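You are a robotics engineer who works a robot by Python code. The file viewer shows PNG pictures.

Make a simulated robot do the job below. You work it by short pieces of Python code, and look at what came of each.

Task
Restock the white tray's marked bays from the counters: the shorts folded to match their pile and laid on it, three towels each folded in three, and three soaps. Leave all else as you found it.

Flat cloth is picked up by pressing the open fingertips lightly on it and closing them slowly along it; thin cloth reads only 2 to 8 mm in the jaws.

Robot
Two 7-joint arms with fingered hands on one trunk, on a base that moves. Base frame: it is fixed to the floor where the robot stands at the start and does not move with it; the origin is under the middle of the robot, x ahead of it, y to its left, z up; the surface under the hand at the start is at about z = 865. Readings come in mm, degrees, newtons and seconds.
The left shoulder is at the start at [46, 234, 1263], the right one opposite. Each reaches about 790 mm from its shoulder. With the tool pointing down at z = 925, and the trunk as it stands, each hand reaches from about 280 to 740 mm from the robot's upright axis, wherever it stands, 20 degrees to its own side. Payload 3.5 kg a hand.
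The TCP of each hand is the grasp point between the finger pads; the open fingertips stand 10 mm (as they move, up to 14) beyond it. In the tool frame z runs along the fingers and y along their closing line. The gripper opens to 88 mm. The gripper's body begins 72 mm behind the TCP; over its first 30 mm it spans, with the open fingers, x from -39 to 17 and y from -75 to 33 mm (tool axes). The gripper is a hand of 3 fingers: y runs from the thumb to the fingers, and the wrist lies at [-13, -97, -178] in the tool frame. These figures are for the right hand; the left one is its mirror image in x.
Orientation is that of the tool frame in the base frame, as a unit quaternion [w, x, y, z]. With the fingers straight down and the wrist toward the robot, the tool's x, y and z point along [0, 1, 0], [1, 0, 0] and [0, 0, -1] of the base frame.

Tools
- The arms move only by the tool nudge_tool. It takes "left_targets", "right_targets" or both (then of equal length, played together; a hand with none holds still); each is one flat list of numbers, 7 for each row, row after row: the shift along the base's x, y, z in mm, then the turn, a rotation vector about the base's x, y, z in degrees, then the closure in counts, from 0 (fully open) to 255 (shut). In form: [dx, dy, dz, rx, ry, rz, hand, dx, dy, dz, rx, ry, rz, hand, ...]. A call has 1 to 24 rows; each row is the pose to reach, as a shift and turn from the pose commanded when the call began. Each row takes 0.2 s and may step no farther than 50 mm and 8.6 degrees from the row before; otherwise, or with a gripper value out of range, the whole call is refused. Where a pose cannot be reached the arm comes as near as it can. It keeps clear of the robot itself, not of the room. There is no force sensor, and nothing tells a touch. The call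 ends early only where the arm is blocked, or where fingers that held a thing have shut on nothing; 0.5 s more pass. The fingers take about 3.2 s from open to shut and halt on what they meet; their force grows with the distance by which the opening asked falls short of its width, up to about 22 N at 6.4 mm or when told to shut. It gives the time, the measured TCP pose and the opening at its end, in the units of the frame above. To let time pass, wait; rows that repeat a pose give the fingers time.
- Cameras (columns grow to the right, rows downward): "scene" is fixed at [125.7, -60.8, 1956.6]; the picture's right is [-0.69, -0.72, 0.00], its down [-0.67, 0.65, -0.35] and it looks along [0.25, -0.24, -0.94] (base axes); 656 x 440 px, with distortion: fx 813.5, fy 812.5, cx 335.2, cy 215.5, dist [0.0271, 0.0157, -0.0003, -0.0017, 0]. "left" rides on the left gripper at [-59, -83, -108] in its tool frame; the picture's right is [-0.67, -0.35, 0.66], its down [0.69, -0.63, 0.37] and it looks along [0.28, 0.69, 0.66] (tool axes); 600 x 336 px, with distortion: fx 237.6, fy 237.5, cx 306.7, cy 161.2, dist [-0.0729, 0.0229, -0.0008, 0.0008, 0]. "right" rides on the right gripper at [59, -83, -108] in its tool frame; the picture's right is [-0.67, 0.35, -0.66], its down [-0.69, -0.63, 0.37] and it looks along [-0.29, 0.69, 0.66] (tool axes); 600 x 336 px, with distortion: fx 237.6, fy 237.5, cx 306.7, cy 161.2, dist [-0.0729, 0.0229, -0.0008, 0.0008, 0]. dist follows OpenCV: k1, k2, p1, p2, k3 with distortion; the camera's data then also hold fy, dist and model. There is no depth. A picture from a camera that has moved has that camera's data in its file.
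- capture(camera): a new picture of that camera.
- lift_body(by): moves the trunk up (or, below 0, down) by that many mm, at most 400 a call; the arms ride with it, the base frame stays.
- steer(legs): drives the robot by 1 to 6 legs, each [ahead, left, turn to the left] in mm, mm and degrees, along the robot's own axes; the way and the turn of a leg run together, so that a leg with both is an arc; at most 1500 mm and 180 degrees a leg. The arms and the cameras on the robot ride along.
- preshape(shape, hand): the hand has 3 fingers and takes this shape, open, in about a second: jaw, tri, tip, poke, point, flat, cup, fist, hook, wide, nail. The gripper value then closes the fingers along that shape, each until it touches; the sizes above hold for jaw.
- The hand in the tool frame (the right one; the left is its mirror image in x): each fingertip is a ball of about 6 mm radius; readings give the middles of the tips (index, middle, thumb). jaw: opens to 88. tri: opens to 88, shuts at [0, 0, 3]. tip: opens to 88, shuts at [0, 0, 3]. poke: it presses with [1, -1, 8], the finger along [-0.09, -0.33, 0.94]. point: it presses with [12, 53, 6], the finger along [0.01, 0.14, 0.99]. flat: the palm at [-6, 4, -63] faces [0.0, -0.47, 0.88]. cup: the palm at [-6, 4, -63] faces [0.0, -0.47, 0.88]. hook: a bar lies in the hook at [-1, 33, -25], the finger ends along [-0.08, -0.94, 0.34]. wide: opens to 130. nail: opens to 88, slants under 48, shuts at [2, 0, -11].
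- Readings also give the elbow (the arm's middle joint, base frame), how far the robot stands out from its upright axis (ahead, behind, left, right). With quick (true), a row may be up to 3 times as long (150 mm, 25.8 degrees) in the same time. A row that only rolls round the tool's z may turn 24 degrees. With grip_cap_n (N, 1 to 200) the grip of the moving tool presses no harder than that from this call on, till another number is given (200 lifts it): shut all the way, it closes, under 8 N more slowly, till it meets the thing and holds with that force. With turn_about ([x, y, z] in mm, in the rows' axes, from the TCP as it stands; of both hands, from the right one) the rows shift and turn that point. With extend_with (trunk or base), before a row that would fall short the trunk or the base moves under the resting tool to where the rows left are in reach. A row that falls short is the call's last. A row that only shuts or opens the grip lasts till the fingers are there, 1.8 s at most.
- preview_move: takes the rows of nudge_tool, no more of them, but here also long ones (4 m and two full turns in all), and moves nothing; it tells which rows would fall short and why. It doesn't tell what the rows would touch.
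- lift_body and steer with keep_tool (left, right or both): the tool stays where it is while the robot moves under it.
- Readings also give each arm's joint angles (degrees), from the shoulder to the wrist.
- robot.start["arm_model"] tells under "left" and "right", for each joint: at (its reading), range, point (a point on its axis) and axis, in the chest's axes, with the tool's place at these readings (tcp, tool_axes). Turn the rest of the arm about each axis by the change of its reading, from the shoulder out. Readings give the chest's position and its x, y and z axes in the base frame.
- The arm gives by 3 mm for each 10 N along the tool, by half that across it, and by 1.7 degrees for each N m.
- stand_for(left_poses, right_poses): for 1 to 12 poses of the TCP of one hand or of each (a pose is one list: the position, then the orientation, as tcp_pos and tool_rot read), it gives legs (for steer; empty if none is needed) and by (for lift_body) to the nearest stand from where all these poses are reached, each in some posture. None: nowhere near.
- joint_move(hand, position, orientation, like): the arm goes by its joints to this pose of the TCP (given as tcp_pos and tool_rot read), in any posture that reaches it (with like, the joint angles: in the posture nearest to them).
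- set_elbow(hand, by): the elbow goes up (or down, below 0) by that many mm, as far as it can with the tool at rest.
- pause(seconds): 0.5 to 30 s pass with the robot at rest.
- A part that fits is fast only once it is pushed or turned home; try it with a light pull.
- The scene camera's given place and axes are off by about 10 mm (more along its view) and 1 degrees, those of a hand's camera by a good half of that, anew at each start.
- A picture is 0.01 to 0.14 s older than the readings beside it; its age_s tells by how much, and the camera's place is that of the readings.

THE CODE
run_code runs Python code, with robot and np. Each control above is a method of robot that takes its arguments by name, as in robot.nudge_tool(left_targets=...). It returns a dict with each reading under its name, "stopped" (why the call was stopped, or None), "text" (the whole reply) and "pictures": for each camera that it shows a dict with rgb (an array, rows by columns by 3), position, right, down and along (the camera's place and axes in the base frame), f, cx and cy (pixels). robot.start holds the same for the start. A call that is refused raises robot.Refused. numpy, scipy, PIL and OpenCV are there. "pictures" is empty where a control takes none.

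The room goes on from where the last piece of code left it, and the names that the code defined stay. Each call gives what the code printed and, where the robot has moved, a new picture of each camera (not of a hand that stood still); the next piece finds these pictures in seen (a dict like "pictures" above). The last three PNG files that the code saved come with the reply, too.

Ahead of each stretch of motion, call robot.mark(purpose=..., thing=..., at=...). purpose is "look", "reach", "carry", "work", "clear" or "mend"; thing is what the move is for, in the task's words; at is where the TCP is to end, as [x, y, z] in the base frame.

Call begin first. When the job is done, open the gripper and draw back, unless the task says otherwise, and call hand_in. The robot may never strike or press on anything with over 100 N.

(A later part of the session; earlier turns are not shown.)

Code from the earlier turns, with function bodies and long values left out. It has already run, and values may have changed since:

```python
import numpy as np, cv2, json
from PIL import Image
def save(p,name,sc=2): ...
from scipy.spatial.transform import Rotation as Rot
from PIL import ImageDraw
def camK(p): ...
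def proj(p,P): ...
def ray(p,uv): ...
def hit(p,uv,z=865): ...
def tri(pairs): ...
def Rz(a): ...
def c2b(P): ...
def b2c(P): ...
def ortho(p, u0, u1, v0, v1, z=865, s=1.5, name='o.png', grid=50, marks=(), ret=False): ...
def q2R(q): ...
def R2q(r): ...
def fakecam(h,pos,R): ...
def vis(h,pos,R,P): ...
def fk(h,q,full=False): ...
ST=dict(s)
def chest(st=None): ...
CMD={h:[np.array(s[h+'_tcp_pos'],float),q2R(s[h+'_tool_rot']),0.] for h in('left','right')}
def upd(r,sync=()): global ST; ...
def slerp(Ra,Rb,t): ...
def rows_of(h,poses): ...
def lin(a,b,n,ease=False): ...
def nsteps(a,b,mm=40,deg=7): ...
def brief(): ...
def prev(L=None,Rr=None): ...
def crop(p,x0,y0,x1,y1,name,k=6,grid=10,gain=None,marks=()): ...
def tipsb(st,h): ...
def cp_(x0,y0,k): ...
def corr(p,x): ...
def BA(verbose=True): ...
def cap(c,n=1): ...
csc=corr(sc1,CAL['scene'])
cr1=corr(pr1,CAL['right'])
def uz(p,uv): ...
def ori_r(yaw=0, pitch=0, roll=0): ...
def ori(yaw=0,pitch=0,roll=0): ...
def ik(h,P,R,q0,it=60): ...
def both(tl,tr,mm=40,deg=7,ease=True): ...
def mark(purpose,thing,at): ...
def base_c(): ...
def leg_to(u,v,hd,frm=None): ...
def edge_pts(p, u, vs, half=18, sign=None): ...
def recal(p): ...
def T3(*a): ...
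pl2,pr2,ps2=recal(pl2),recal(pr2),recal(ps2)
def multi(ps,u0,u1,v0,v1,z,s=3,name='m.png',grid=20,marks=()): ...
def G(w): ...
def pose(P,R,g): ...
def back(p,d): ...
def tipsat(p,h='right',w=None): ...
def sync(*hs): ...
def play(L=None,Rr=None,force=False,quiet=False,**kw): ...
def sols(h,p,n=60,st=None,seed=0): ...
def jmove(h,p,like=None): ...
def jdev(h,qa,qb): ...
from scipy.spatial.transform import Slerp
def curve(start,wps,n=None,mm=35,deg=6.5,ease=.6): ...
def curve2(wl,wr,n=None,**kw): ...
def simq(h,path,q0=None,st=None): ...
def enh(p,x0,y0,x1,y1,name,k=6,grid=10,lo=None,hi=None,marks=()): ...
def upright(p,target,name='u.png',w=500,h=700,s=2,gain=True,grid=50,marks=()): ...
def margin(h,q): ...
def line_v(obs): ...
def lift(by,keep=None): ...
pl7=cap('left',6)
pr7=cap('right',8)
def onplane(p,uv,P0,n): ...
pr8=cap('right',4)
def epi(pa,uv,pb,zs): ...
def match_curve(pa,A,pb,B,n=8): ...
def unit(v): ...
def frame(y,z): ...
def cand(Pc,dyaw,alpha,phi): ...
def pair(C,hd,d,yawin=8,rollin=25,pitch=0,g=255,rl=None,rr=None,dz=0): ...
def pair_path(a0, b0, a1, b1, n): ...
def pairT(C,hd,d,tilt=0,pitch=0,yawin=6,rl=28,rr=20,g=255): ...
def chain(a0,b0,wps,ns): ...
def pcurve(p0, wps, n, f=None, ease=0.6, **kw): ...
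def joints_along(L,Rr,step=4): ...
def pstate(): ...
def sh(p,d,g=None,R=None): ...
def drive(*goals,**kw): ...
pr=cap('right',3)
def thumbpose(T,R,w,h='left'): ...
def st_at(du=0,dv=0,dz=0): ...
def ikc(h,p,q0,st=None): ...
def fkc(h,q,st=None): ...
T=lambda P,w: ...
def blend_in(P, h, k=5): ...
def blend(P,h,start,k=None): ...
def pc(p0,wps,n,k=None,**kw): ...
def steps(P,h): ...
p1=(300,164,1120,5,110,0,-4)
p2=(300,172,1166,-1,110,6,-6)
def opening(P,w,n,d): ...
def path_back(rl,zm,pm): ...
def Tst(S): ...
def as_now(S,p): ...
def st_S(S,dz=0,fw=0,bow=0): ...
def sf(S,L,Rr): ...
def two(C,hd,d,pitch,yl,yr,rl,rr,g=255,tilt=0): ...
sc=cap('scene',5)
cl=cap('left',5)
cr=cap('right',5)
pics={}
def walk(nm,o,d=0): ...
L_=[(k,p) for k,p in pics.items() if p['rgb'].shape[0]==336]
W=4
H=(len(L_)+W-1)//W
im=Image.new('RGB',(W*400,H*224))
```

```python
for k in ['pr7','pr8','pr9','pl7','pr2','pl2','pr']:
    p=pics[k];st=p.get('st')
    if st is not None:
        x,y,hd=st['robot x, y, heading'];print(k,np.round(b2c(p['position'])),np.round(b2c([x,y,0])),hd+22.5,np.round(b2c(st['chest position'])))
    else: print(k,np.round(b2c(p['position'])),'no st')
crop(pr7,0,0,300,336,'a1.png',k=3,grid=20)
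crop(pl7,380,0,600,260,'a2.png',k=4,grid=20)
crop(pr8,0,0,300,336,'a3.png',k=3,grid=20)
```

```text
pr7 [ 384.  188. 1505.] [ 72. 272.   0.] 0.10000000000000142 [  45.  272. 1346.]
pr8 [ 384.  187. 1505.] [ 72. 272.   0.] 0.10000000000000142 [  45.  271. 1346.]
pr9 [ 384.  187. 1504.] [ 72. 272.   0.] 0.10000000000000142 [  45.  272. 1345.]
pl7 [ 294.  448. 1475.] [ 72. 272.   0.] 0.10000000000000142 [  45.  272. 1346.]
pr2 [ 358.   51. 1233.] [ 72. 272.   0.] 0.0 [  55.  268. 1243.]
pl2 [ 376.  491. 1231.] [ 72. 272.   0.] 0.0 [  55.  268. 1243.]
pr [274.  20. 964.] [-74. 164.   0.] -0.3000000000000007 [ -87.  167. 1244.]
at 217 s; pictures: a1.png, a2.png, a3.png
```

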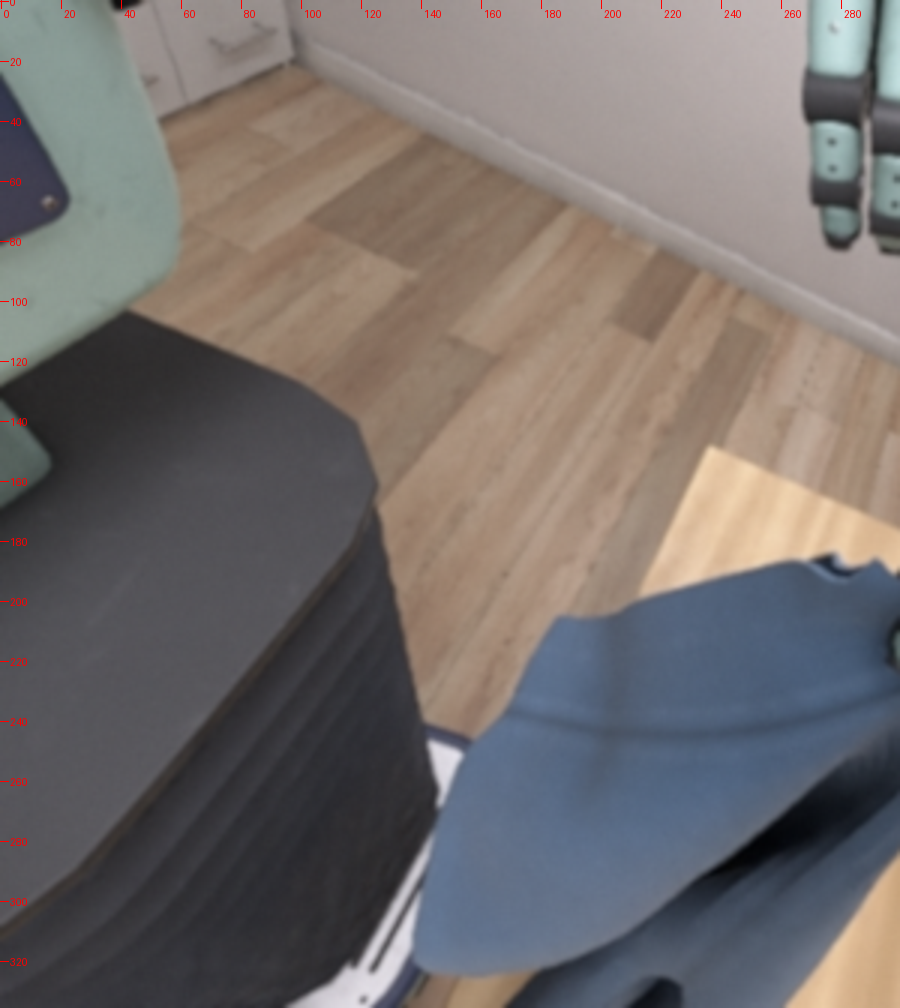

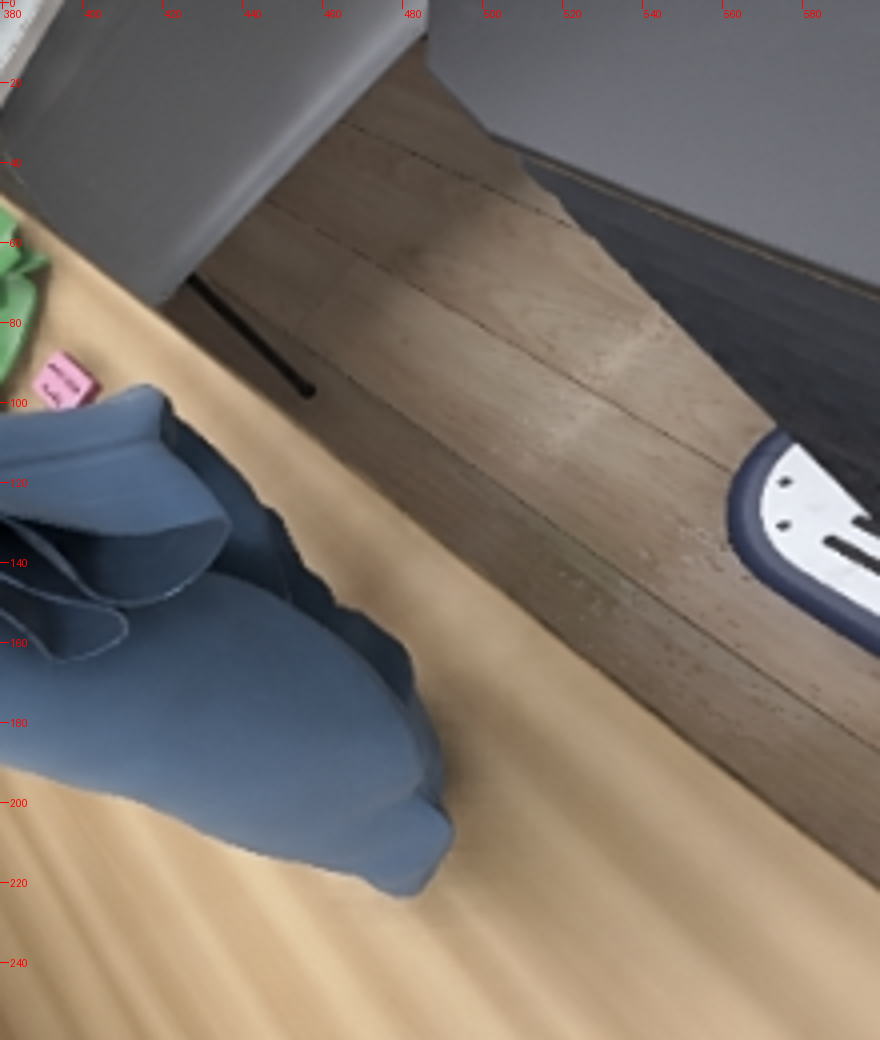

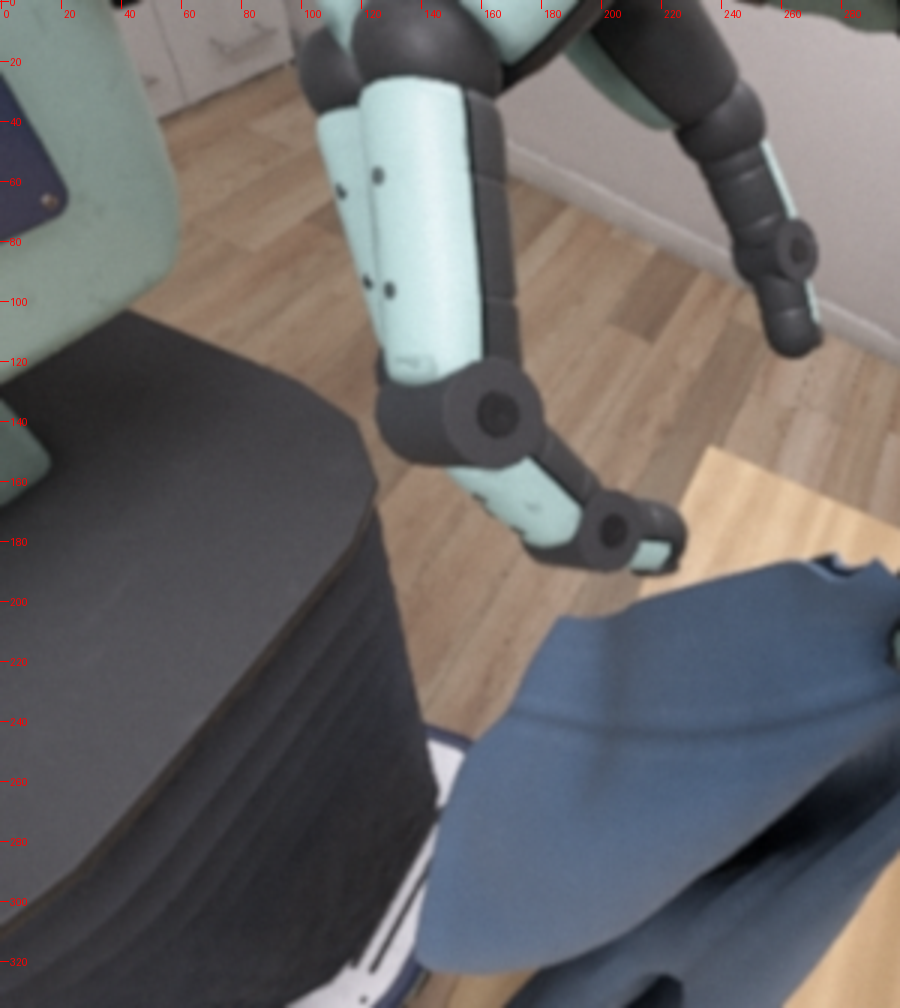

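```python
B=np.array([72,272,0])
m=match_curve(pl7,[(502,33),(550,53),(599,71)],pr7,[(0,308),(25,290),(70,238),(118,180),(125,162)],n=5);print(np.round(b2c(m[:,:3])-B),m[:,3].round(1))
zt=np.median(m[:,2])
print('top outline pr7',np.round(b2c(hit(pr7,np.array([(0,308),(25,290),(118,180),(125,162),(119,140),(100,127),(42,103)],float),zt))-B).tolist())
print('top outline pl7',np.round(b2c(hit(pl7,np.array([(486,0),(487,17),(502,33),(599,71)],float),zt))-B).tolist())
for z in (100,150,200,250):
    print(z,'base pl7',np.round(b2c(hit(pl7,np.array([(574,106),(564,117),(561,128),(565,140),(580,152),(599,164)],float),z))-B).tolist())
    print(z,'base pr7',np.round(b2c(hit(pr7,np.array([(142,240),(156,245),(139,325),(133,335)],float),z))-B).tolist())
print('chair foot',b2c(hit(pl7,np.array([(457,97)],float),8)),b2c(hit(csc,np.array([(467,349)],float),8)))
for z in (430,470):
    print(z,'seat',np.round(b2c(hit(pl7,np.array([(420,75),(450,45),(485,10)],float),z))).tolist(),np.round(b2c(hit(csc,np.array([(489,310),(510,370),(535,435)],float),z))).tolist())
crop(pr2,0,180,140,336,'a1.png',k=5,grid=20);crop(pl2,500,200,600,336,'a2.png',k=5,grid=20)
```

```text
[[ 148.  -87. 1074.]
 [ 146.  -54. 1063.]
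 [ 146.  -19. 1062.]
 [ 145.   10. 1059.]
 [ 144.   36. 1058.]] [0.  0.  0.1 0.  0.1]
top outline pr7 [[140.0, -99.0, 1062.0], [146.0, -80.0, 1062.0], [146.0, 91.0, 1062.0], [136.0, 127.0, 1062.0], [102.0, 162.0, 1062.0], [61.0, 172.0, 1062.0], [-34.0, 170.0, 1062.0]]
top outline pl7 [[114.0, -160.0, 1062.0], [135.0, -136.0, 1062.0], [146.0, -95.0, 1062.0], [145.0, 37.0, 1062.0]]
100 base pl7 [[96.0, -241.0, 100.0], [145.0, -230.0, 100.0], [182.0, -204.0, 100.0], [210.0, -158.0, 100.0], [217.0, -92.0, 100.0], [217.0, -26.0, 100.0]]
100 base pr7 [[53.0, 229.0, 100.0], [124.0, 228.0, 100.0], [226.0, -100.0, 100.0], [222.0, -136.0, 100.0]]
150 base pl7 [[101.0, -225.0, 150.0], [147.0, -216.0, 150.0], [184.0, -190.0, 150.0], [210.0, -146.0, 150.0], [217.0, -83.0, 150.0], [218.0, -18.0, 150.0]]
150 base pr7 [[62.0, 218.0, 150.0], [130.0, 217.0, 150.0], [229.0, -99.0, 150.0], [226.0, -135.0, 150.0]]
200 base pl7 [[105.0, -210.0, 200.0], [150.0, -201.0, 200.0], [185.0, -176.0, 200.0], [211.0, -134.0, 200.0], [217.0, -73.0, 200.0], [218.0, -11.0, 200.0]]
200 base pr7 [[72.0, 207.0, 200.0], [137.0, 206.0, 200.0], [232.0, -98.0, 200.0], [229.0, -133.0, 200.0]]
250 base pl7 [[110.0, -195.0, 250.0], [153.0, -186.0, 250.0], [187.0, -162.0, 250.0], [211.0, -122.0, 250.0], [218.0, -63.0, 250.0], [218.0, -4.0, 250.0]]
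250 base pr7 [[81.0, 196.0, 250.0], [144.0, 195.0, 250.0], [235.0, -98.0, 250.0], [232.0, -131.0, 250.0]]
chair foot [ 403.4 -454.8    8. ] [ 421.3 -460.9    8. ]
430 seat [[393.0, -437.0, 430.0], [219.0, -404.0, 430.0], [53.0, -374.0, 430.0]] [[414.0, -435.0, 430.0], [294.0, -421.0, 430.0], [171.0, -411.0, 430.0]]
470 seat [[390.0, -403.0, 470.0], [222.0, -372.0, 470.0], [62.0, -342.0, 470.0]] [[407.0, -424.0, 470.0], [290.0, -411.0, 470.0], [170.0, -401.0, 470.0]]
at 217 s; pictures: a1.png, a2.png
```

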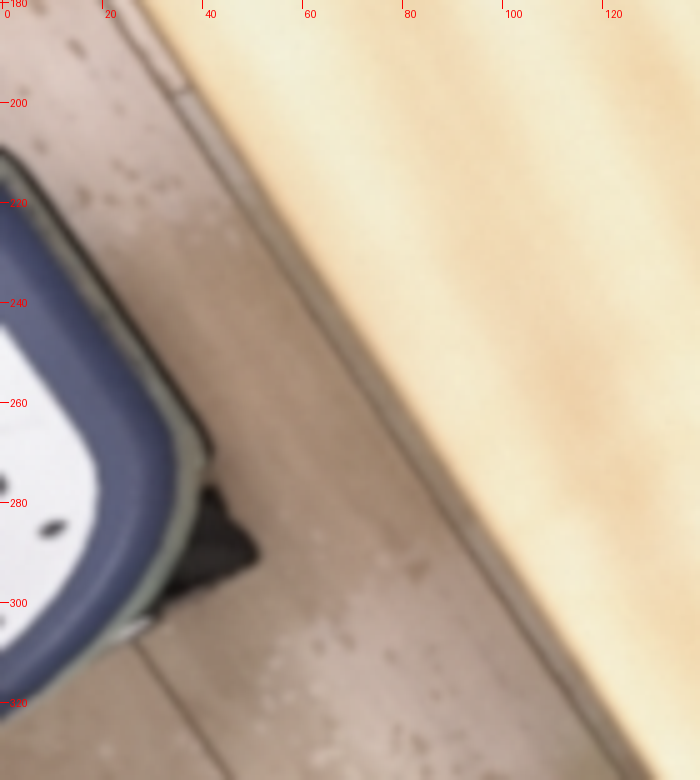

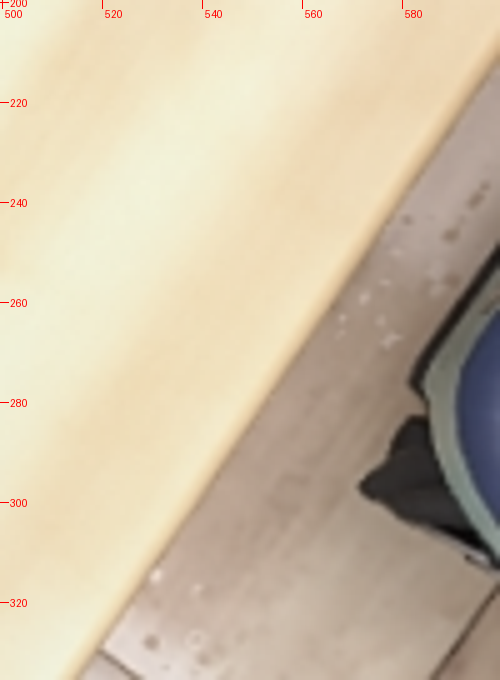

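```python
for z in (40,80):
    print('wheel',z,np.round(b2c(hit(pr2,np.array([(51,290),(42,270),(28,305),(1,210)],float),z))-B).tolist(),np.round(b2c(hit(pl2,np.array([(572,297),(582,276),(595,311)],float),z))-B).tolist())
def camat(h,p,ref):
    # camera 'ref' (taken at the present commanded pose) moved to tool pose p
    dR=p[1]*CMD[h][1].inv();q=dict(ref)
    q['position']=p[0]+dR.apply(np.array(ref['position'])-CMD[h][0])
    for k in('right','down','along'):q[k]=dR.apply(np.array(ref[k]))
    return q
a,b=pairT(p2[:3],p2[3],p2[4],tilt=p2[5],pitch=p2[6],rl=22,rr=22,yawin=6);c184=camat('left',a,cl)
print('feet',np.round(b2c(hit(c184,np.array([(461,214.5),(533,301.5)],float),8))))
a,b=pairT(p1[:3],p1[3],p1[4],tilt=p1[5],pitch=p1[6],rl=22,rr=22,yawin=6);c182=camat('left',a,cl);r182=camat('right',b,cr)
print('foot',np.round(b2c(hit(c182,np.array([(502,207)],float),8))))
print('unit L',np.round(b2c(hit(c182,np.array([(464,192),(283,298),(410,212)],float),0))))
print('unit R',np.round(b2c(hit(r182,np.array([(181,188),(345,324),(366,324)],float),0))))
print('unit pr',np.round(b2c(hit(pr,np.array([(197,111),(130,205),(35,335)],float),0))))
print('seat',[np.round(b2c(hit(c184,np.array([(492,166),(540,208),(599,258),(570,130)],float),z))).tolist() for z in (430,460)])
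crop(cr1,0,0,300,336,'a1.png',k=3,grid=20)
```

```text
wheel 40 [[218.0, -190.0, 40.0], [226.0, -118.0, 40.0], [167.0, -195.0, 40.0], [225.0, 116.0, 40.0]] [[212.0, 177.0, 40.0], [219.0, 103.0, 40.0], [165.0, 180.0, 40.0]]
wheel 80 [[220.0, -191.0, 80.0], [228.0, -121.0, 80.0], [171.0, -196.0, 80.0], [227.0, 105.0, 80.0]] [[215.0, 179.0, 80.0], [222.0, 107.0, 80.0], [169.0, 181.0, 80.0]]
feet [[ 419. -483.    8.]
 [  -4. -410.    8.]]
foot [ 426. -477.    8.]
unit L [[ 575. -403.    0.]
 [ 565.  653.    0.]
 [ 627. -121.    0.]]
unit R [[ 566.  670.    0.]
 [ 582. -410.    0.]
 [ 648. -509.    0.]]
unit pr [[ 576.  677.   -0.]
 [ 587.  194.   -0.]
 [ 595. -190.    0.]]
seat [[[433.0, -488.0, 430.0], [236.0, -462.0, 430.0], [64.0, -437.0, 430.0], [374.0, -848.0, 430.0]], [[426.0, -463.0, 460.0], [236.0, -437.0, 460.0], [70.0, -414.0, 460.0], [370.0, -810.0, 460.0]]]
at 217 s; pictures: a1.png
```

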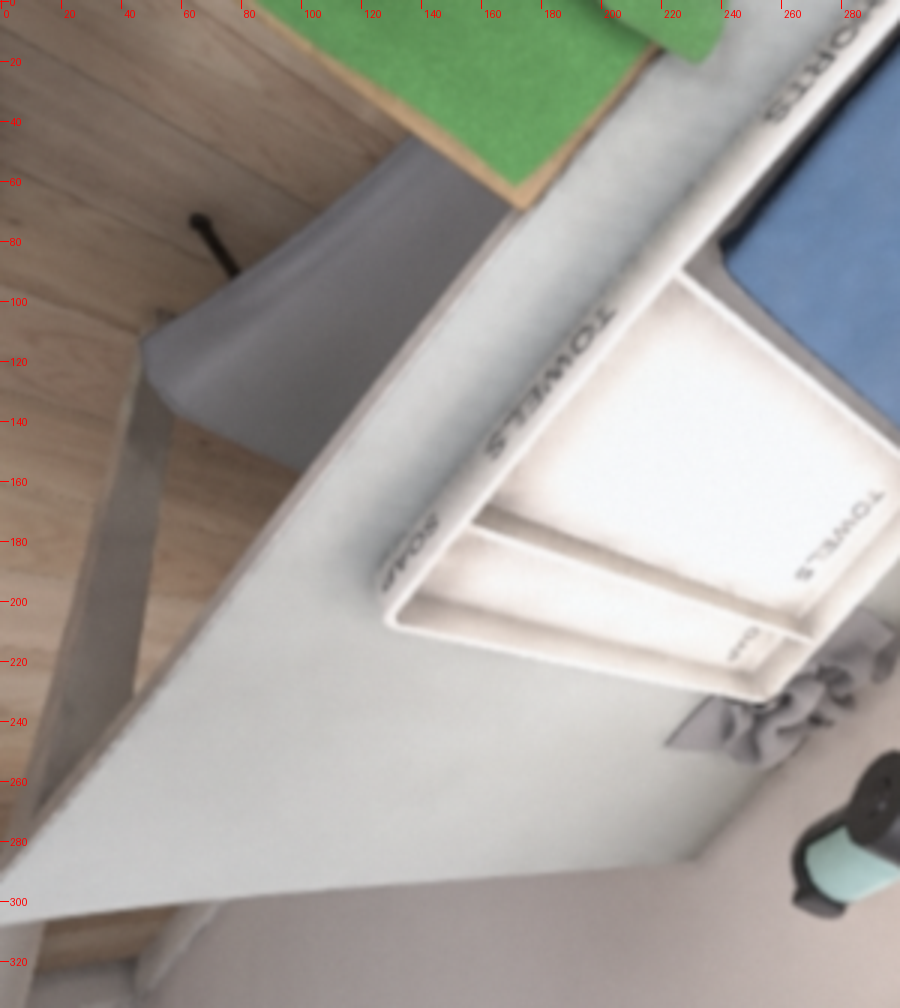

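```python
def best(h,p,st,seeds):
    out=[]
    for q0 in seeds:
        q,e=ikc(h,p,q0,st);out.append((e,q))
    return min(out,key=lambda x:x[0])
seeds=[[70,20,-30,50,50,-70,50],[60,5,-10,50,30,-80,40],[70,30,-50,50,70,-60,60],[60,20,-50,50,-20,-50,70]]
def maxu(S,h,v,z,R,dz=0):
    st=st_S(S,dz);lo,hi=450,800
    for i in range(7):
        m=(lo+hi)/2;e,q=best(h,pose([m,v,z],R,255),st,seeds[:2])
        if e<1 and q[3]>14: lo=m
        else: hi=m
    return round(lo)
for S in [(150,-165,-25),(150,-165,-32),(150,-165,-39)]:
    for pit in (30,55):
        print(S,pit,'L',[(y,r,maxu(S,'left',-543,1150,ori(y,pit,r))) for y,r in [(0,-13),(-20,-13),(-30,-13),(-20,-30)]],
              'R',[(y,r,maxu(S,'right',-691,1150,ori(y,pit,r))) for y,r in [(5,13),(-10,0),(-25,0),(-20,-15)]])
```

```text
(150, -165, -25) 30 L [(0, -13, 707), (-20, -13, 784), (-30, -13, 797), (-20, -30, 797)] R [(5, 13, 740), (-10, 0, 786), (-25, 0, 797), (-20, -15, 797)]
(150, -165, -25) 55 L [(0, -13, 666), (-20, -13, 792), (-30, -13, 797), (-20, -30, 795)] R [(5, 13, 773), (-10, 0, 797), (-25, 0, 797), (-20, -15, 797)]
(150, -165, -32) 30 L [(0, -13, 767), (-20, -13, 797), (-30, -13, 797), (-20, -30, 797)] R [(5, 13, 707), (-10, 0, 756), (-25, 0, 767), (-20, -15, 767)]
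(150, -165, -32) 55 L [(0, -13, 740), (-20, -13, 797), (-30, -13, 797), (-20, -30, 797)] R [(5, 13, 740), (-10, 0, 778), (-25, 0, 792), (-20, -15, 789)]
(150, -165, -39) 30 L [(0, -13, 797), (-20, -13, 797), (-30, -13, 797), (-20, -30, 797)] R [(5, 13, 671), (-10, 0, 723), (-25, 0, 737), (-20, -15, 737)]
(150, -165, -39) 55 L [(0, -13, 797), (-20, -13, 797), (-30, -13, 797), (-20, -30, 797)] R [(5, 13, 707), (-10, 0, 745), (-25, 0, 759), (-20, -15, 759)]
at 217 s; pictures: none, as the robot has not moved
```

```python
keys=[((690,-617,1150),45),((570,-617,1020),42),((480,-617,935),38),((438,-617,905),35)]
for S in [(140,-160,-32),(140,-160,-40),(140,-160,-48)]:
    st=st_S(S)
    for yl,yr,rl,rr in [(-5,5,-13,13),(-20,-10,-15,0),(-30,-20,-15,0)]:
        o=[]
        for C,pit in keys:
            a,b=two(C,4,149,pit,yl,yr,rl,rr)
            el,ql=best('left',a,st,seeds);er,qr=best('right',b,st,seeds);o.append((round(el),int(ql[3]),round(er),int(qr[3])))
        print(S,(yl,yr,rl,rr),o)
```

```text
(140, -160, -32) (-5, 5, -13, 13) [(0, 43, 0, 30), (0, 45, 0, 64), (12, 42, 0, 71), (38, 44, 0, 73)]
(140, -160, -32) (-20, -10, -15, 0) [(0, 64, 0, 59), (0, 67, 0, 82), (0, 58, 0, 89), (0, 54, 0, 91)]
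(140, -160, -32) (-30, -20, -15, 0) [(0, 72, 0, 65), (0, 76, 0, 88), (0, 69, 0, 94), (0, 65, 0, 96)]
(140, -160, -40) (-5, 5, -13, 13) [(0, 60, 26, 42), (0, 58, 0, 51), (0, 46, 0, 62), (4, 42, 0, 64)]
(140, -160, -40) (-20, -10, -15, 0) [(0, 77, 0, 40), (0, 76, 0, 72), (0, 67, 0, 81), (0, 62, 0, 84)]
(140, -160, -40) (-30, -20, -15, 0) [(0, 83, 0, 49), (0, 85, 0, 78), (0, 76, 0, 86), (0, 73, 0, 90)]
(140, -160, -48) (-5, 5, -13, 13) [(0, 73, 80, 68), (0, 70, 0, 26), (0, 58, 0, 46), (0, 52, 0, 52)]
(140, -160, -48) (-20, -10, -15, 0) [(0, 87, 30, 3), (0, 86, 0, 60), (0, 76, 0, 71), (0, 71, 0, 75)]
(140, -160, -48) (-30, -20, -15, 0) [(0, 93, 0, 20), (0, 93, 0, 67), (0, 84, 0, 78), (0, 79, 0, 81)]
at 217 s; pictures: none, as the robot has not moved
```

```python
S1=(132,-152,-34)
Rm_,p0_,p1_=Tst(S1);at=p1_+Rm_.apply((CMD['left'][0]+CMD['right'][0])/2-p0_)
mark('carry','folded shorts',at)
r=drive(S1)
print(CMD['left'][2],CMD['right'][2],pstate())
sc=cap('scene',3);cl=cap('left',3);cr=cap('right',3)
save(sc,'a.png',2)
```

```text
drive [[294.0, -245.0, -34.0]] -> [ 139.3 -150.7  -33.6] None
t=219.9 left c=[ 624.6 -391.3 1204.8] err=[0. 0. 0.] 0.0deg w=0.0 q=[52, 13, -15, 118, 44, -115, 73]
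   right c=[ 548.8 -520.  1204.6] err=[0. 0. 0.] 0.0deg w=0.0 q=[63, 46, -37, 118, 57, -90, 87]
255 255 (array([ 586.7, -455.6, 1204.7]), np.float64(149.38052081847889))
at 220 s; pictures: scene, right, left, a.png
```

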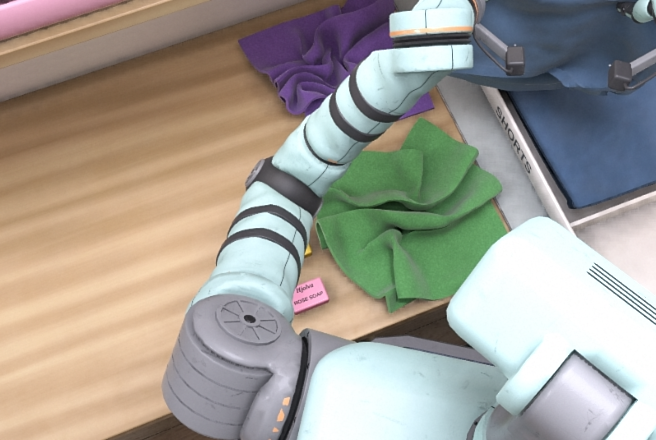

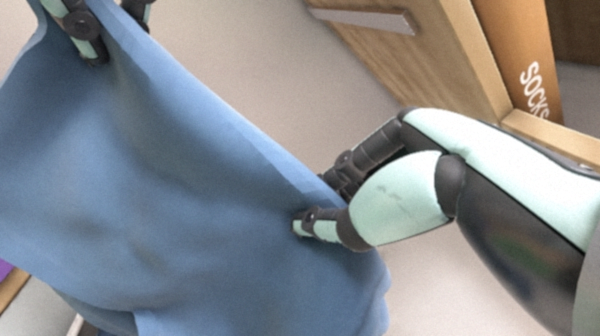

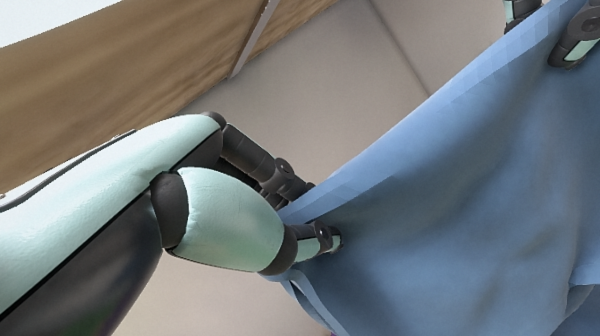

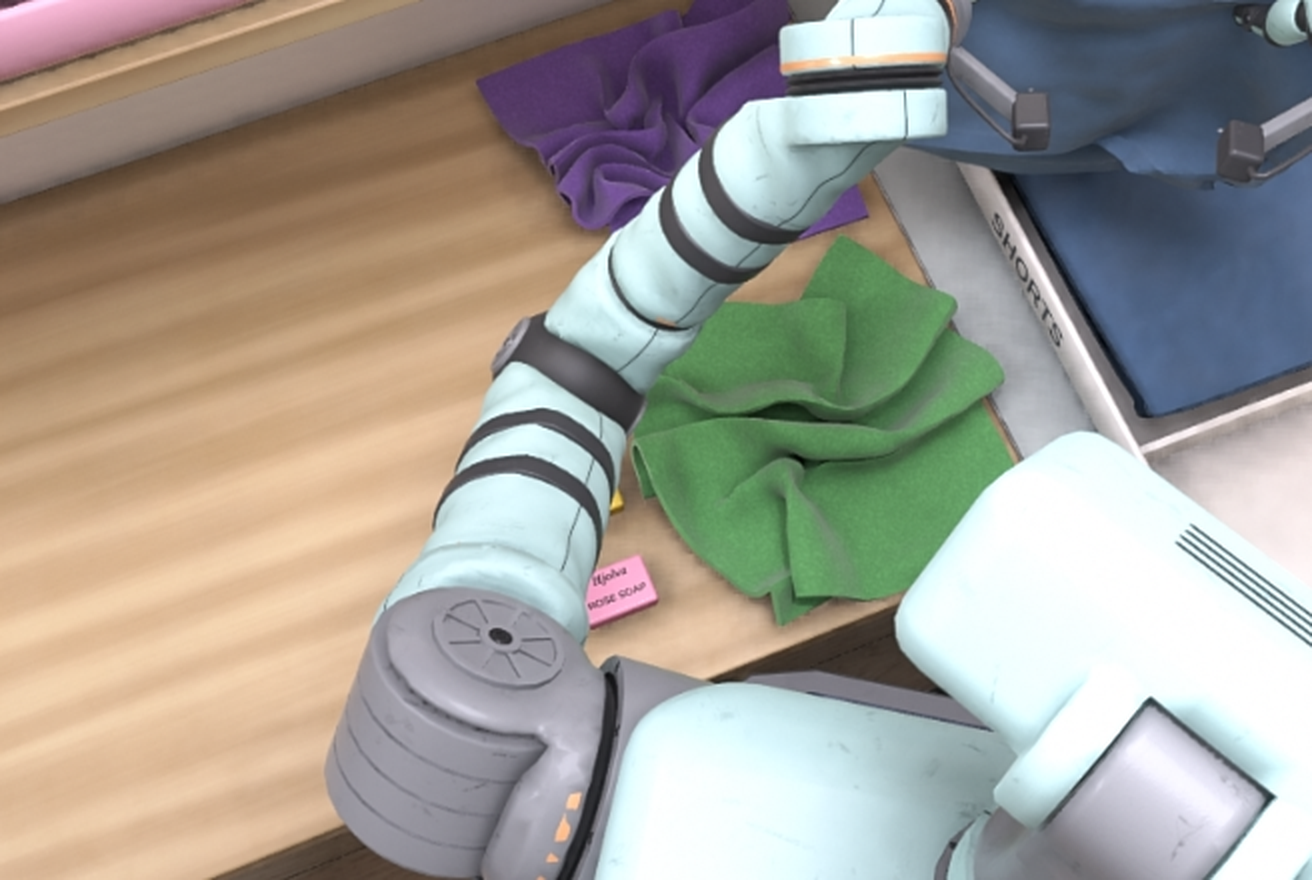

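```python
print('divider',T3((csc,(573,225)),(cr1,(228,90.5))))
m=match_curve(csc,[(580,222),(610,211),(650,196)],cr1,[(228,90),(260,118),(299,152)],n=3);print(np.round(b2c(m[:,:3])),m[:,3].round(1))
print('hand check',np.round(proj(sc,tipsb(ST,'right')[2])))
def f2(C,hd,d,tilt=0,pitch=0,yl=-16,yr=-8,rl=-14,rr=3,g=255): return two(C,hd,d,pitch,yl,yr,rl,rr,g,tilt)
q0=(586.7,-455.6,1204.7,-30.5,149.3,0,30)
q1=(688,-619,1182,5,149,0,48)
L,Rr=pc(q0,[(640,-535,1195,-13,149,0,38),q1],18,f=f2,yl=-20,yr=-12,ease=.9)
print(prev(L,Rr),steps(L,'left'),steps(Rr,'right'));joints_along(L,Rr,6)
L2,R2=pcurve(q1,[(684,-619,1150,5,149,0,50),(602,-619,1058,5,149,0,50),(515,-619,975,5,149,0,46),(462,-619,925,5,149,0,40),(437,-619,908,5,149,0,38)],22,f=f2,yl=-20,yr=-12)
print(prev(L+L2,Rr+R2));joints_along(L+L2,Rr+R2,8)
```

```text
divider (array([ 398.6, -470.3,  894. ]), array([1.1, 1.1]))
[[ 399. -482.  891.]
 [ 398. -536.  893.]
 [ 396. -590.  897.]] [0.  0.2 0.2]
hand check [622.   5.]
every row is in reach (np.float64(13.3), np.float64(2.8)) (np.float64(18.4), np.float64(1.7))
l 5 [  54   12  -22  109   28 -105   78] 0 tcp [ 643. -428. 1200.] elb [ 518. -104. 1078.] wr [ 511. -301. 1287.]
l 11 [ 62   5 -32  86   3 -95  94] 0 tcp [ 669. -500. 1189.] elb [ 502. -154. 1105.] wr [ 498. -403. 1247.]
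l 17 [ 71  -2 -35  63  -9 -92 108] 0 tcp [ 682. -545. 1182.] elb [ 480. -198. 1141.] wr [ 497. -472. 1227.]
r 5 [ 62  46 -36 105  50 -69  71] 0 tcp [ 589. -567. 1200.] elb [ 166. -638. 1176.] wr [ 409. -541. 1294.]
r 11 [ 66  43 -41  78  48 -35  44] 0 tcp [ 657. -648. 1189.] elb [ 188. -629. 1184.] wr [ 467. -627. 1255.]
r 17 [ 82  44 -72  55  81  -2  13] 0 tcp [ 694. -693. 1182.] elb [ 218. -621. 1248.] wr [ 499. -681. 1233.]
left hand would fall short: row 22, 23, 24 (row 22: the arm would meet the robot's body; short by 17.0 mm and 2.0 degrees; no clear posture reaches the last pose from here; it does with the base -71.0 mm ahead and -71.0 to the left; it does with the tool turned by [-1.0, 12.0, -9.0] degrees about the base axes; with extend_with the robot looks for a place from which the rows are in reach)
l 7 [  56   10  -26  103   19 -101   82] 0 tcp [ 652. -451. 1197.] elb [ 513. -118. 1084.] wr [ 504. -333. 1274.]
l 15 [ 69   0 -35  68  -7 -93 106] 0 tcp [ 680. -538. 1183.] elb [ 487. -188. 1133.] wr [ 499. -458. 1229.]
l 23 [ 63  -5 -42  62 -17 -93 117] 0 tcp [ 653. -545. 1110.] elb [ 458. -189. 1101.] wr [ 463. -473. 1144.]
l 31 [  48  -17  -52   58  -26 -101  131] 0 tcp [ 523. -545.  989.] elb [ 377. -185. 1045.] wr [ 341. -470. 1036.]
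l 39 [  54  -22  -76   47    6 -113  154] 0 tcp [ 431. -545.  908.] elb [ 355. -206. 1062.] wr [ 261. -466.  983.]
r 7 [ 62  45 -37  97  47 -58  63] 0 tcp [ 612. -594. 1197.] elb [ 170. -636. 1173.] wr [ 429. -569. 1277.]
r 15 [ 75  43 -56  59  65 -12  22] 0 tcp [ 689. -686. 1183.] elb [ 209. -624. 1220.] wr [ 491. -677. 1237.]
r 23 [ 63  41 -50  61  72  -3   1] 0 tcp [ 666. -693. 1110.] elb [ 188. -622. 1161.] wr [ 469. -682. 1151.]
r 31 [ 35  50 -40  82  63   1  -1] 0 tcp [ 536. -693.  989.] elb [  62. -626. 1087.] wr [ 340. -681. 1036.]
r 39 [ 27  60 -47  87  62   7   1] 0 tcp [ 443. -693.  908.] elb [   2. -634. 1103.] wr [ 261. -688.  990.]
at 222 s; pictures: scene
```

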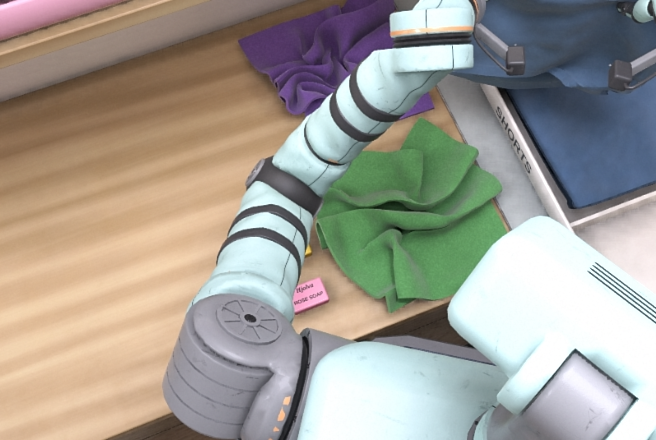

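```python
def laypath(yl,yr,rl,rr,pe,S=None,p_top=44):
    q1=(688,-619,1182,5,149,0,p_top)
    kw=dict(f=f2,yl=yl,yr=yr,rl=rl,rr=rr)
    L2,R2=pcurve(q1,[(684,-619,1150,5,149,0,p_top),(602,-619,1058,5,149,0,p_top),(515,-619,975,5,149,0,(p_top+pe)/2),(462,-619,925,5,149,0,pe+1),(437,-619,910,5,149,0,pe),(392,-619,926,5,149,0,pe)],14,**kw)
    a,b=f2(q1[:3],5,149,0,p_top,yl,yr,rl,rr)
    if S is not None:
        L2=[as_now(S,p) for p in L2];R2=[as_now(S,p) for p in R2];a=as_now(S,a);b=as_now(S,b)
    L,Rr=curve2([a],[b],n=8,mm=400,deg=90) if False else (lin2('left',a,8),lin2('right',b,8))
    return L+L2,Rr+R2
def lin2(h,p,n):
    sl=Slerp([0,1],Rot.concatenate([CMD[h][1],p[1]]));return [(CMD[h][0]+(p[0]-CMD[h][0])*t,sl(t),p[2]) for t in np.arange(1,n+1)/n]
for S in [None,(139,-151,-45),(100,-160,-36),(70,-165,-33),(100,-160,-44)]:
    for yl,yr,rl,rr,pe in [(-20,-12,-14,3,36),(-32,-20,-14,0,34),(-30,-20,-28,-10,32),(-42,-25,-20,-5,32)]:
        L,Rr=laypath(yl,yr,rl,rr,pe,S);t=prev(L,Rr);SR=simq('right',Rr);SL=simq('left',L)
        print(S,(yl,yr,rl,rr,pe),' | '.join(x[:105] for x in t.split('\n')),'r q6',[int(x[0][5]) for x in SR[7::5]],'l',SL[-1][0].astype(int))
```

```text
None (-20, -12, -14, 3, 36) left hand would fall short: row 19, 20, 21, 22 (row 19: the arm would meet the robot's body; short by 11. r q6 [-17, -12, -2] l [  66  -22  -90   54   39 -127  170]
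None (-32, -20, -14, 0, 34) every row is in reach r q6 [-26, -24, -19] l [ 32 -21 -61  67 -26 -94 122]
None (-30, -20, -28, -10, 32) every row is in reach r q6 [-28, -26, -26] l [ 28 -19 -59  72 -31 -87 130]
None (-42, -25, -20, -5, 32) every row is in reach r q6 [-34, -32, -30] l [ 26 -15 -58  79 -28 -77 109]
(139, -151, -45) (-20, -12, -14, 3, 36) right hand would fall short: row 8, 9, 10 (row 8: the arm is stretched; short by 8.0 mm and 1.0 degrees;  r q6 [-29, -22, -21] l [  32  -22  -53   63  -25 -114  138]
(139, -151, -45) (-32, -20, -14, 0, 34) every row is in reach r q6 [-12, -16, -16] l [  28  -15  -55   77  -27 -100  122]
(139, -151, -45) (-30, -20, -28, -10, 32) every row is in reach r q6 [-8, -18, -23] l [ 23 -13 -53  81 -32 -92 130]
(139, -151, -45) (-42, -25, -20, -5, 32) every row is in reach r q6 [-16, -23, -26] l [ 22  -9 -52  88 -29 -82 110]
(100, -160, -36) (-20, -12, -14, 3, 36) every row is in reach r q6 [-24, -1, 17] l [  37  -22  -57   60  -22 -107  135]
(100, -160, -36) (-32, -20, -14, 0, 34) every row is in reach r q6 [-14, -20, -20] l [ 30 -16 -56  74 -27 -91 116]
(100, -160, -36) (-30, -20, -28, -10, 32) every row is in reach r q6 [-16, -22, -27] l [ 26 -14 -54  78 -32 -83 124]
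(100, -160, -36) (-42, -25, -20, -5, 32) every row is in reach r q6 [-23, -27, -31] l [ 24 -11 -51  84 -29 -72 102]
(70, -165, -33) (-20, -12, -14, 3, 36) right hand would fall short: row 8, 9, 10 (row 8: the arm is stretched; short by 10.0 mm and 1.0 degrees; r q6 [-24, -14, -10] l [ 37 -22 -54  60 -27 -99 129]
(70, -165, -33) (-32, -20, -14, 0, 34) every row is in reach r q6 [-12, -20, -22] l [ 32 -15 -54  73 -28 -85 113]
(70, -165, -33) (-30, -20, -28, -10, 32) every row is in reach r q6 [-11, -22, -28] l [ 27 -14 -51  76 -32 -77 120]
(70, -165, -33) (-42, -25, -20, -5, 32) every row is in reach r q6 [-17, -26, -32] l [ 25 -12 -48  82 -28 -66  97]
(100, -160, -44) (-20, -12, -14, 3, 36) right hand would fall short: row 8, 9, 10, 11, 12 (row 8: the arm is stretched; short by 32.0 mm and 3.0  r q6 [-21, -34, -57] l [  31  -18  -50   68  -27 -109  132]
(100, -160, -44) (-32, -20, -14, 0, 34) right hand would fall short: row 8, 9, 10, 11 (row 8: the arm is stretched; short by 22.0 mm and 2.0 degr r q6 [-11, 16, 32] l [ 27 -11 -52  81 -28 -95 116]
(100, -160, -44) (-30, -20, -28, -10, 32) right hand would fall short: row 8, 9, 10, 11 (row 8: the arm is stretched; short by 20.0 mm and 2.0 degr r q6 [-10, 17, 33] l [ 22 -10 -49  84 -32 -87 124]
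(100, -160, -44) (-42, -25, -20, -5, 32) right hand would fall short: row 8, 9, 10, 11 (row 8: the arm is stretched; short by 17.0 mm and 1.0 degr r q6 [-6, 28, 45] l [ 20  -7 -47  90 -29 -76 103]
at 222 s; pictures: scene
```

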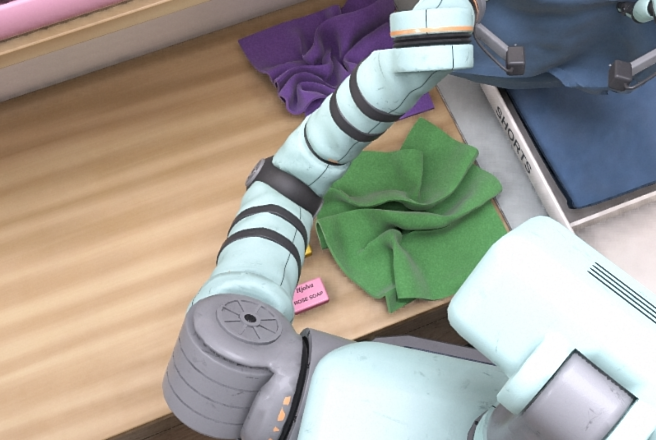

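```python
for cand in [(-26,-17,-22,-3,33),(-28,-18,-22,-4,33),(-30,-20,-20,-3,33)]:
    L,Rr=laypath(*cand);t=prev(L,Rr);print(cand,t[:120])
    if t.startswith('every'): break
yl,yr,rl,rr,pe=cand;KW=dict(f=f2,yl=yl,yr=yr,rl=rl,rr=rr)
q1=(688,-619,1178,5,149,0,44)
L,Rr=pc(q0,[(640,-535,1193,-13,149,0,37),q1],18,ease=.95,**KW)
print(steps(L,'left'),steps(Rr,'right'))
mark('carry','folded shorts',c2b([437,-619,910]))
r=play(L,Rr)
sc=cap('scene',3);cl=cap('left',3);cr=cap('right',3)
crop(sc,400,0,656,240,'a.png',k=4,grid=20)
```

```text
(-26, -17, -22, -3, 33) every row is in reach
(np.float64(13.6), np.float64(2.5)) (np.float64(18.7), np.float64(1.6))
t=225.6 left c=[ 681.8 -545.8 1177.3] err=[ 0.3 -1.1 -0.7] 0.2deg w=0.0 q=[69, 5, -38, 72, 2, -88, 111]
   right c=[ 694.8 -693.7 1178. ] err=[ 0.3 -0.5 -0. ] 0.4deg w=0.0 q=[74, 40, -50, 59, 50, -23, 31]
at 226 s; pictures: scene, right, left, a.png
```

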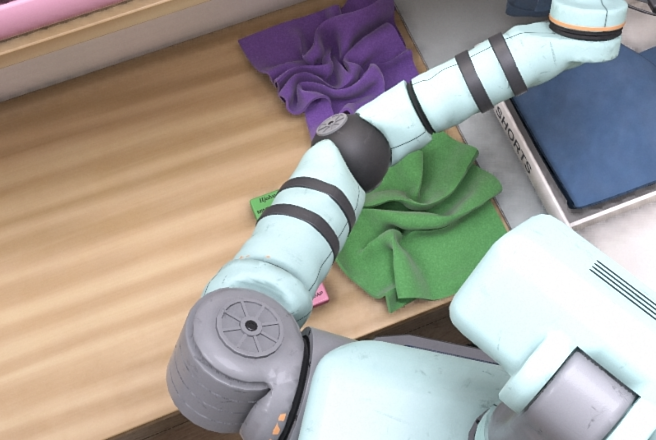

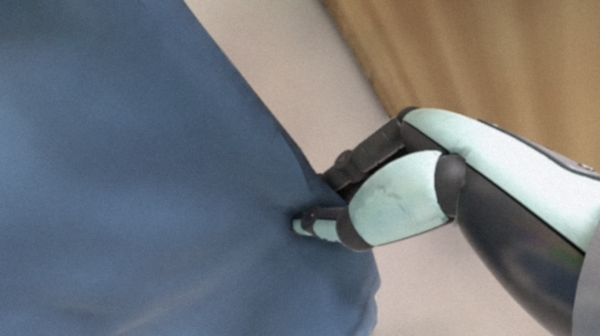

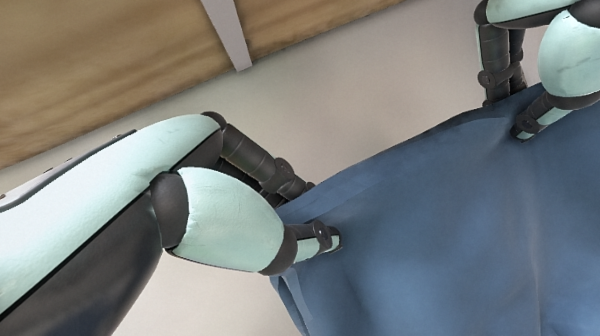

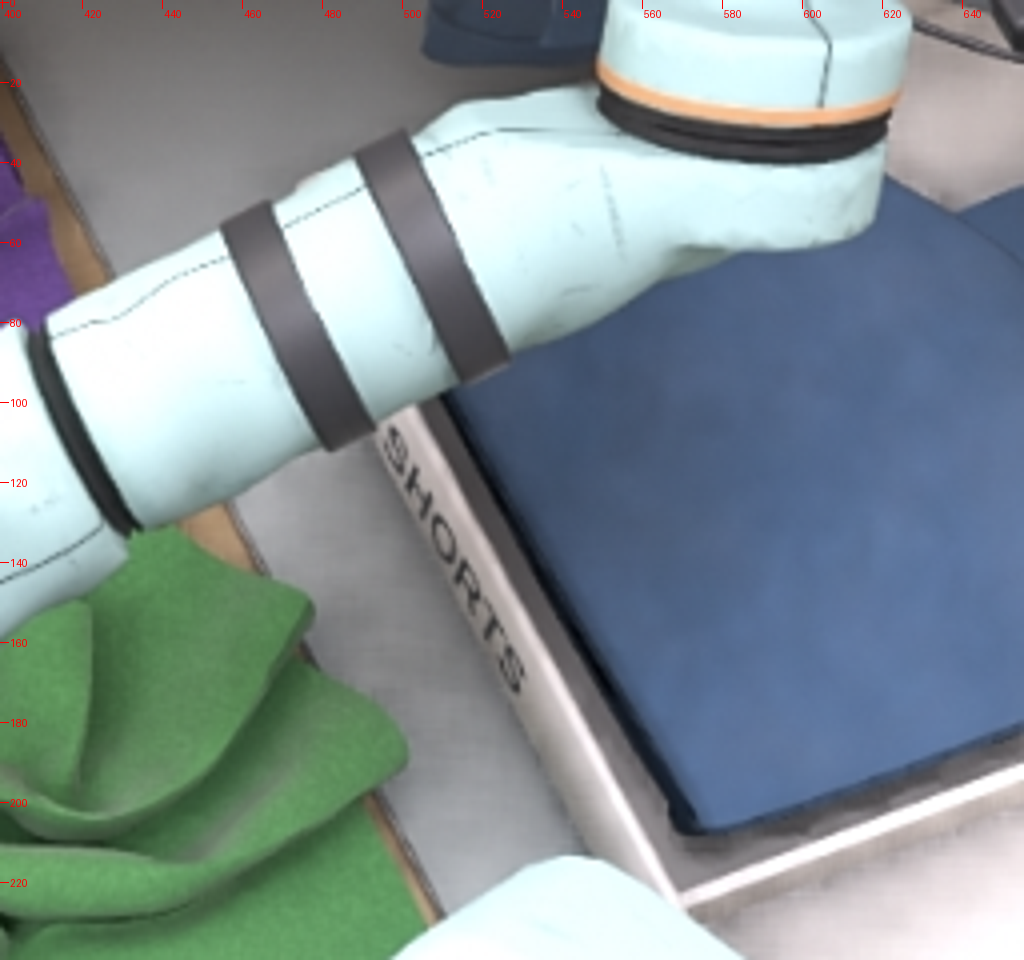

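```python
sc=cap('scene',3)
enh(sc,485,0,565,40,'a.png',k=12,lo=30,hi=120)
for z in (915,930,945):
    print(z,np.round(b2c(hit(sc,np.array([(506,13),(510,15),(548,16),(507,0)],float),z))).tolist())
```

```text
915 [[740.0, -527.0, 915.0], [735.0, -531.0, 915.0], [711.0, -584.0, 915.0], [761.0, -539.0, 915.0]]
930 [[732.0, -519.0, 930.0], [726.0, -523.0, 930.0], [703.0, -576.0, 930.0], [752.0, -531.0, 930.0]]
945 [[723.0, -512.0, 945.0], [718.0, -516.0, 945.0], [695.0, -567.0, 945.0], [743.0, -524.0, 945.0]]
at 227 s; pictures: a.png
```

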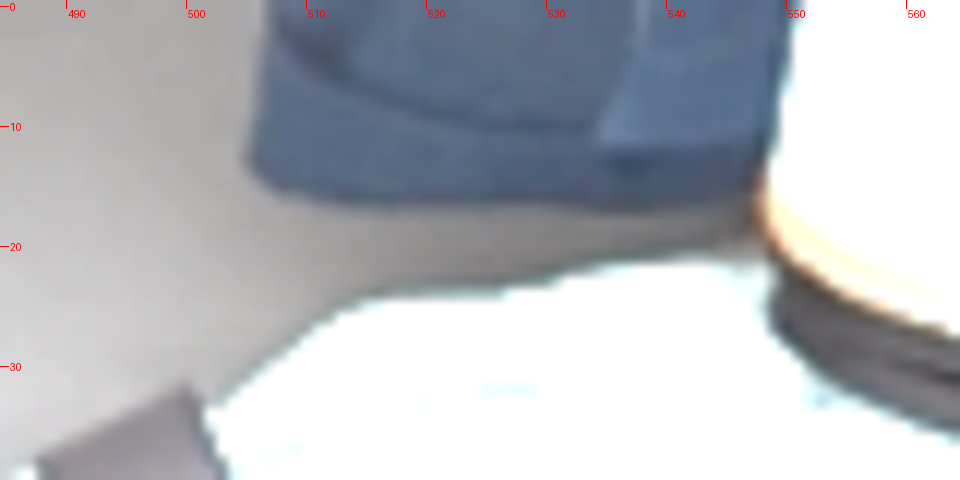

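```python
q2=(437,-619,910,5,149,0,pe)
L,Rr=pc(q1,[(680,-598,1166,5,149,0,45),(672,-595,1142,5,149,0,46),(598,-602,1060,5,149,0,45),(513,-610,978,5,149,0,40),(461,-616,927,5,149,0,35),q2],24,ease=.5,**KW)
print(prev(L,Rr),steps(L,'left'),steps(Rr,'right'))
mark('carry','folded shorts',c2b([437,-619,910]))
r=play(L,Rr)
sc=cap('scene',3);cl=cap('left',3);cr=cap('right',3)
ortho(sc,380,740,-830,-440,z=900,s=2.5,name='a.png');save(cl,'b.png',2);save(cr,'c.png',2)
```

```text
every row is in reach (np.float64(20.0), np.float64(1.2)) (np.float64(20.0), np.float64(1.2))
t=231.8 left c=[ 433.2 -541.1  919.3] err=[2.7 3.7 9.3] 1.7deg w=0.0 q=[57, -11, -82, 65, 14, -111, 159]
   right c=[ 445.6 -689.2  920.2] err=[ 2.1  4.  10.2] 0.9deg w=0.0 q=[20, 55, -33, 95, 22, -15, 39]
at 232 s; pictures: scene, right, left, a.png, b.png, c.png
```

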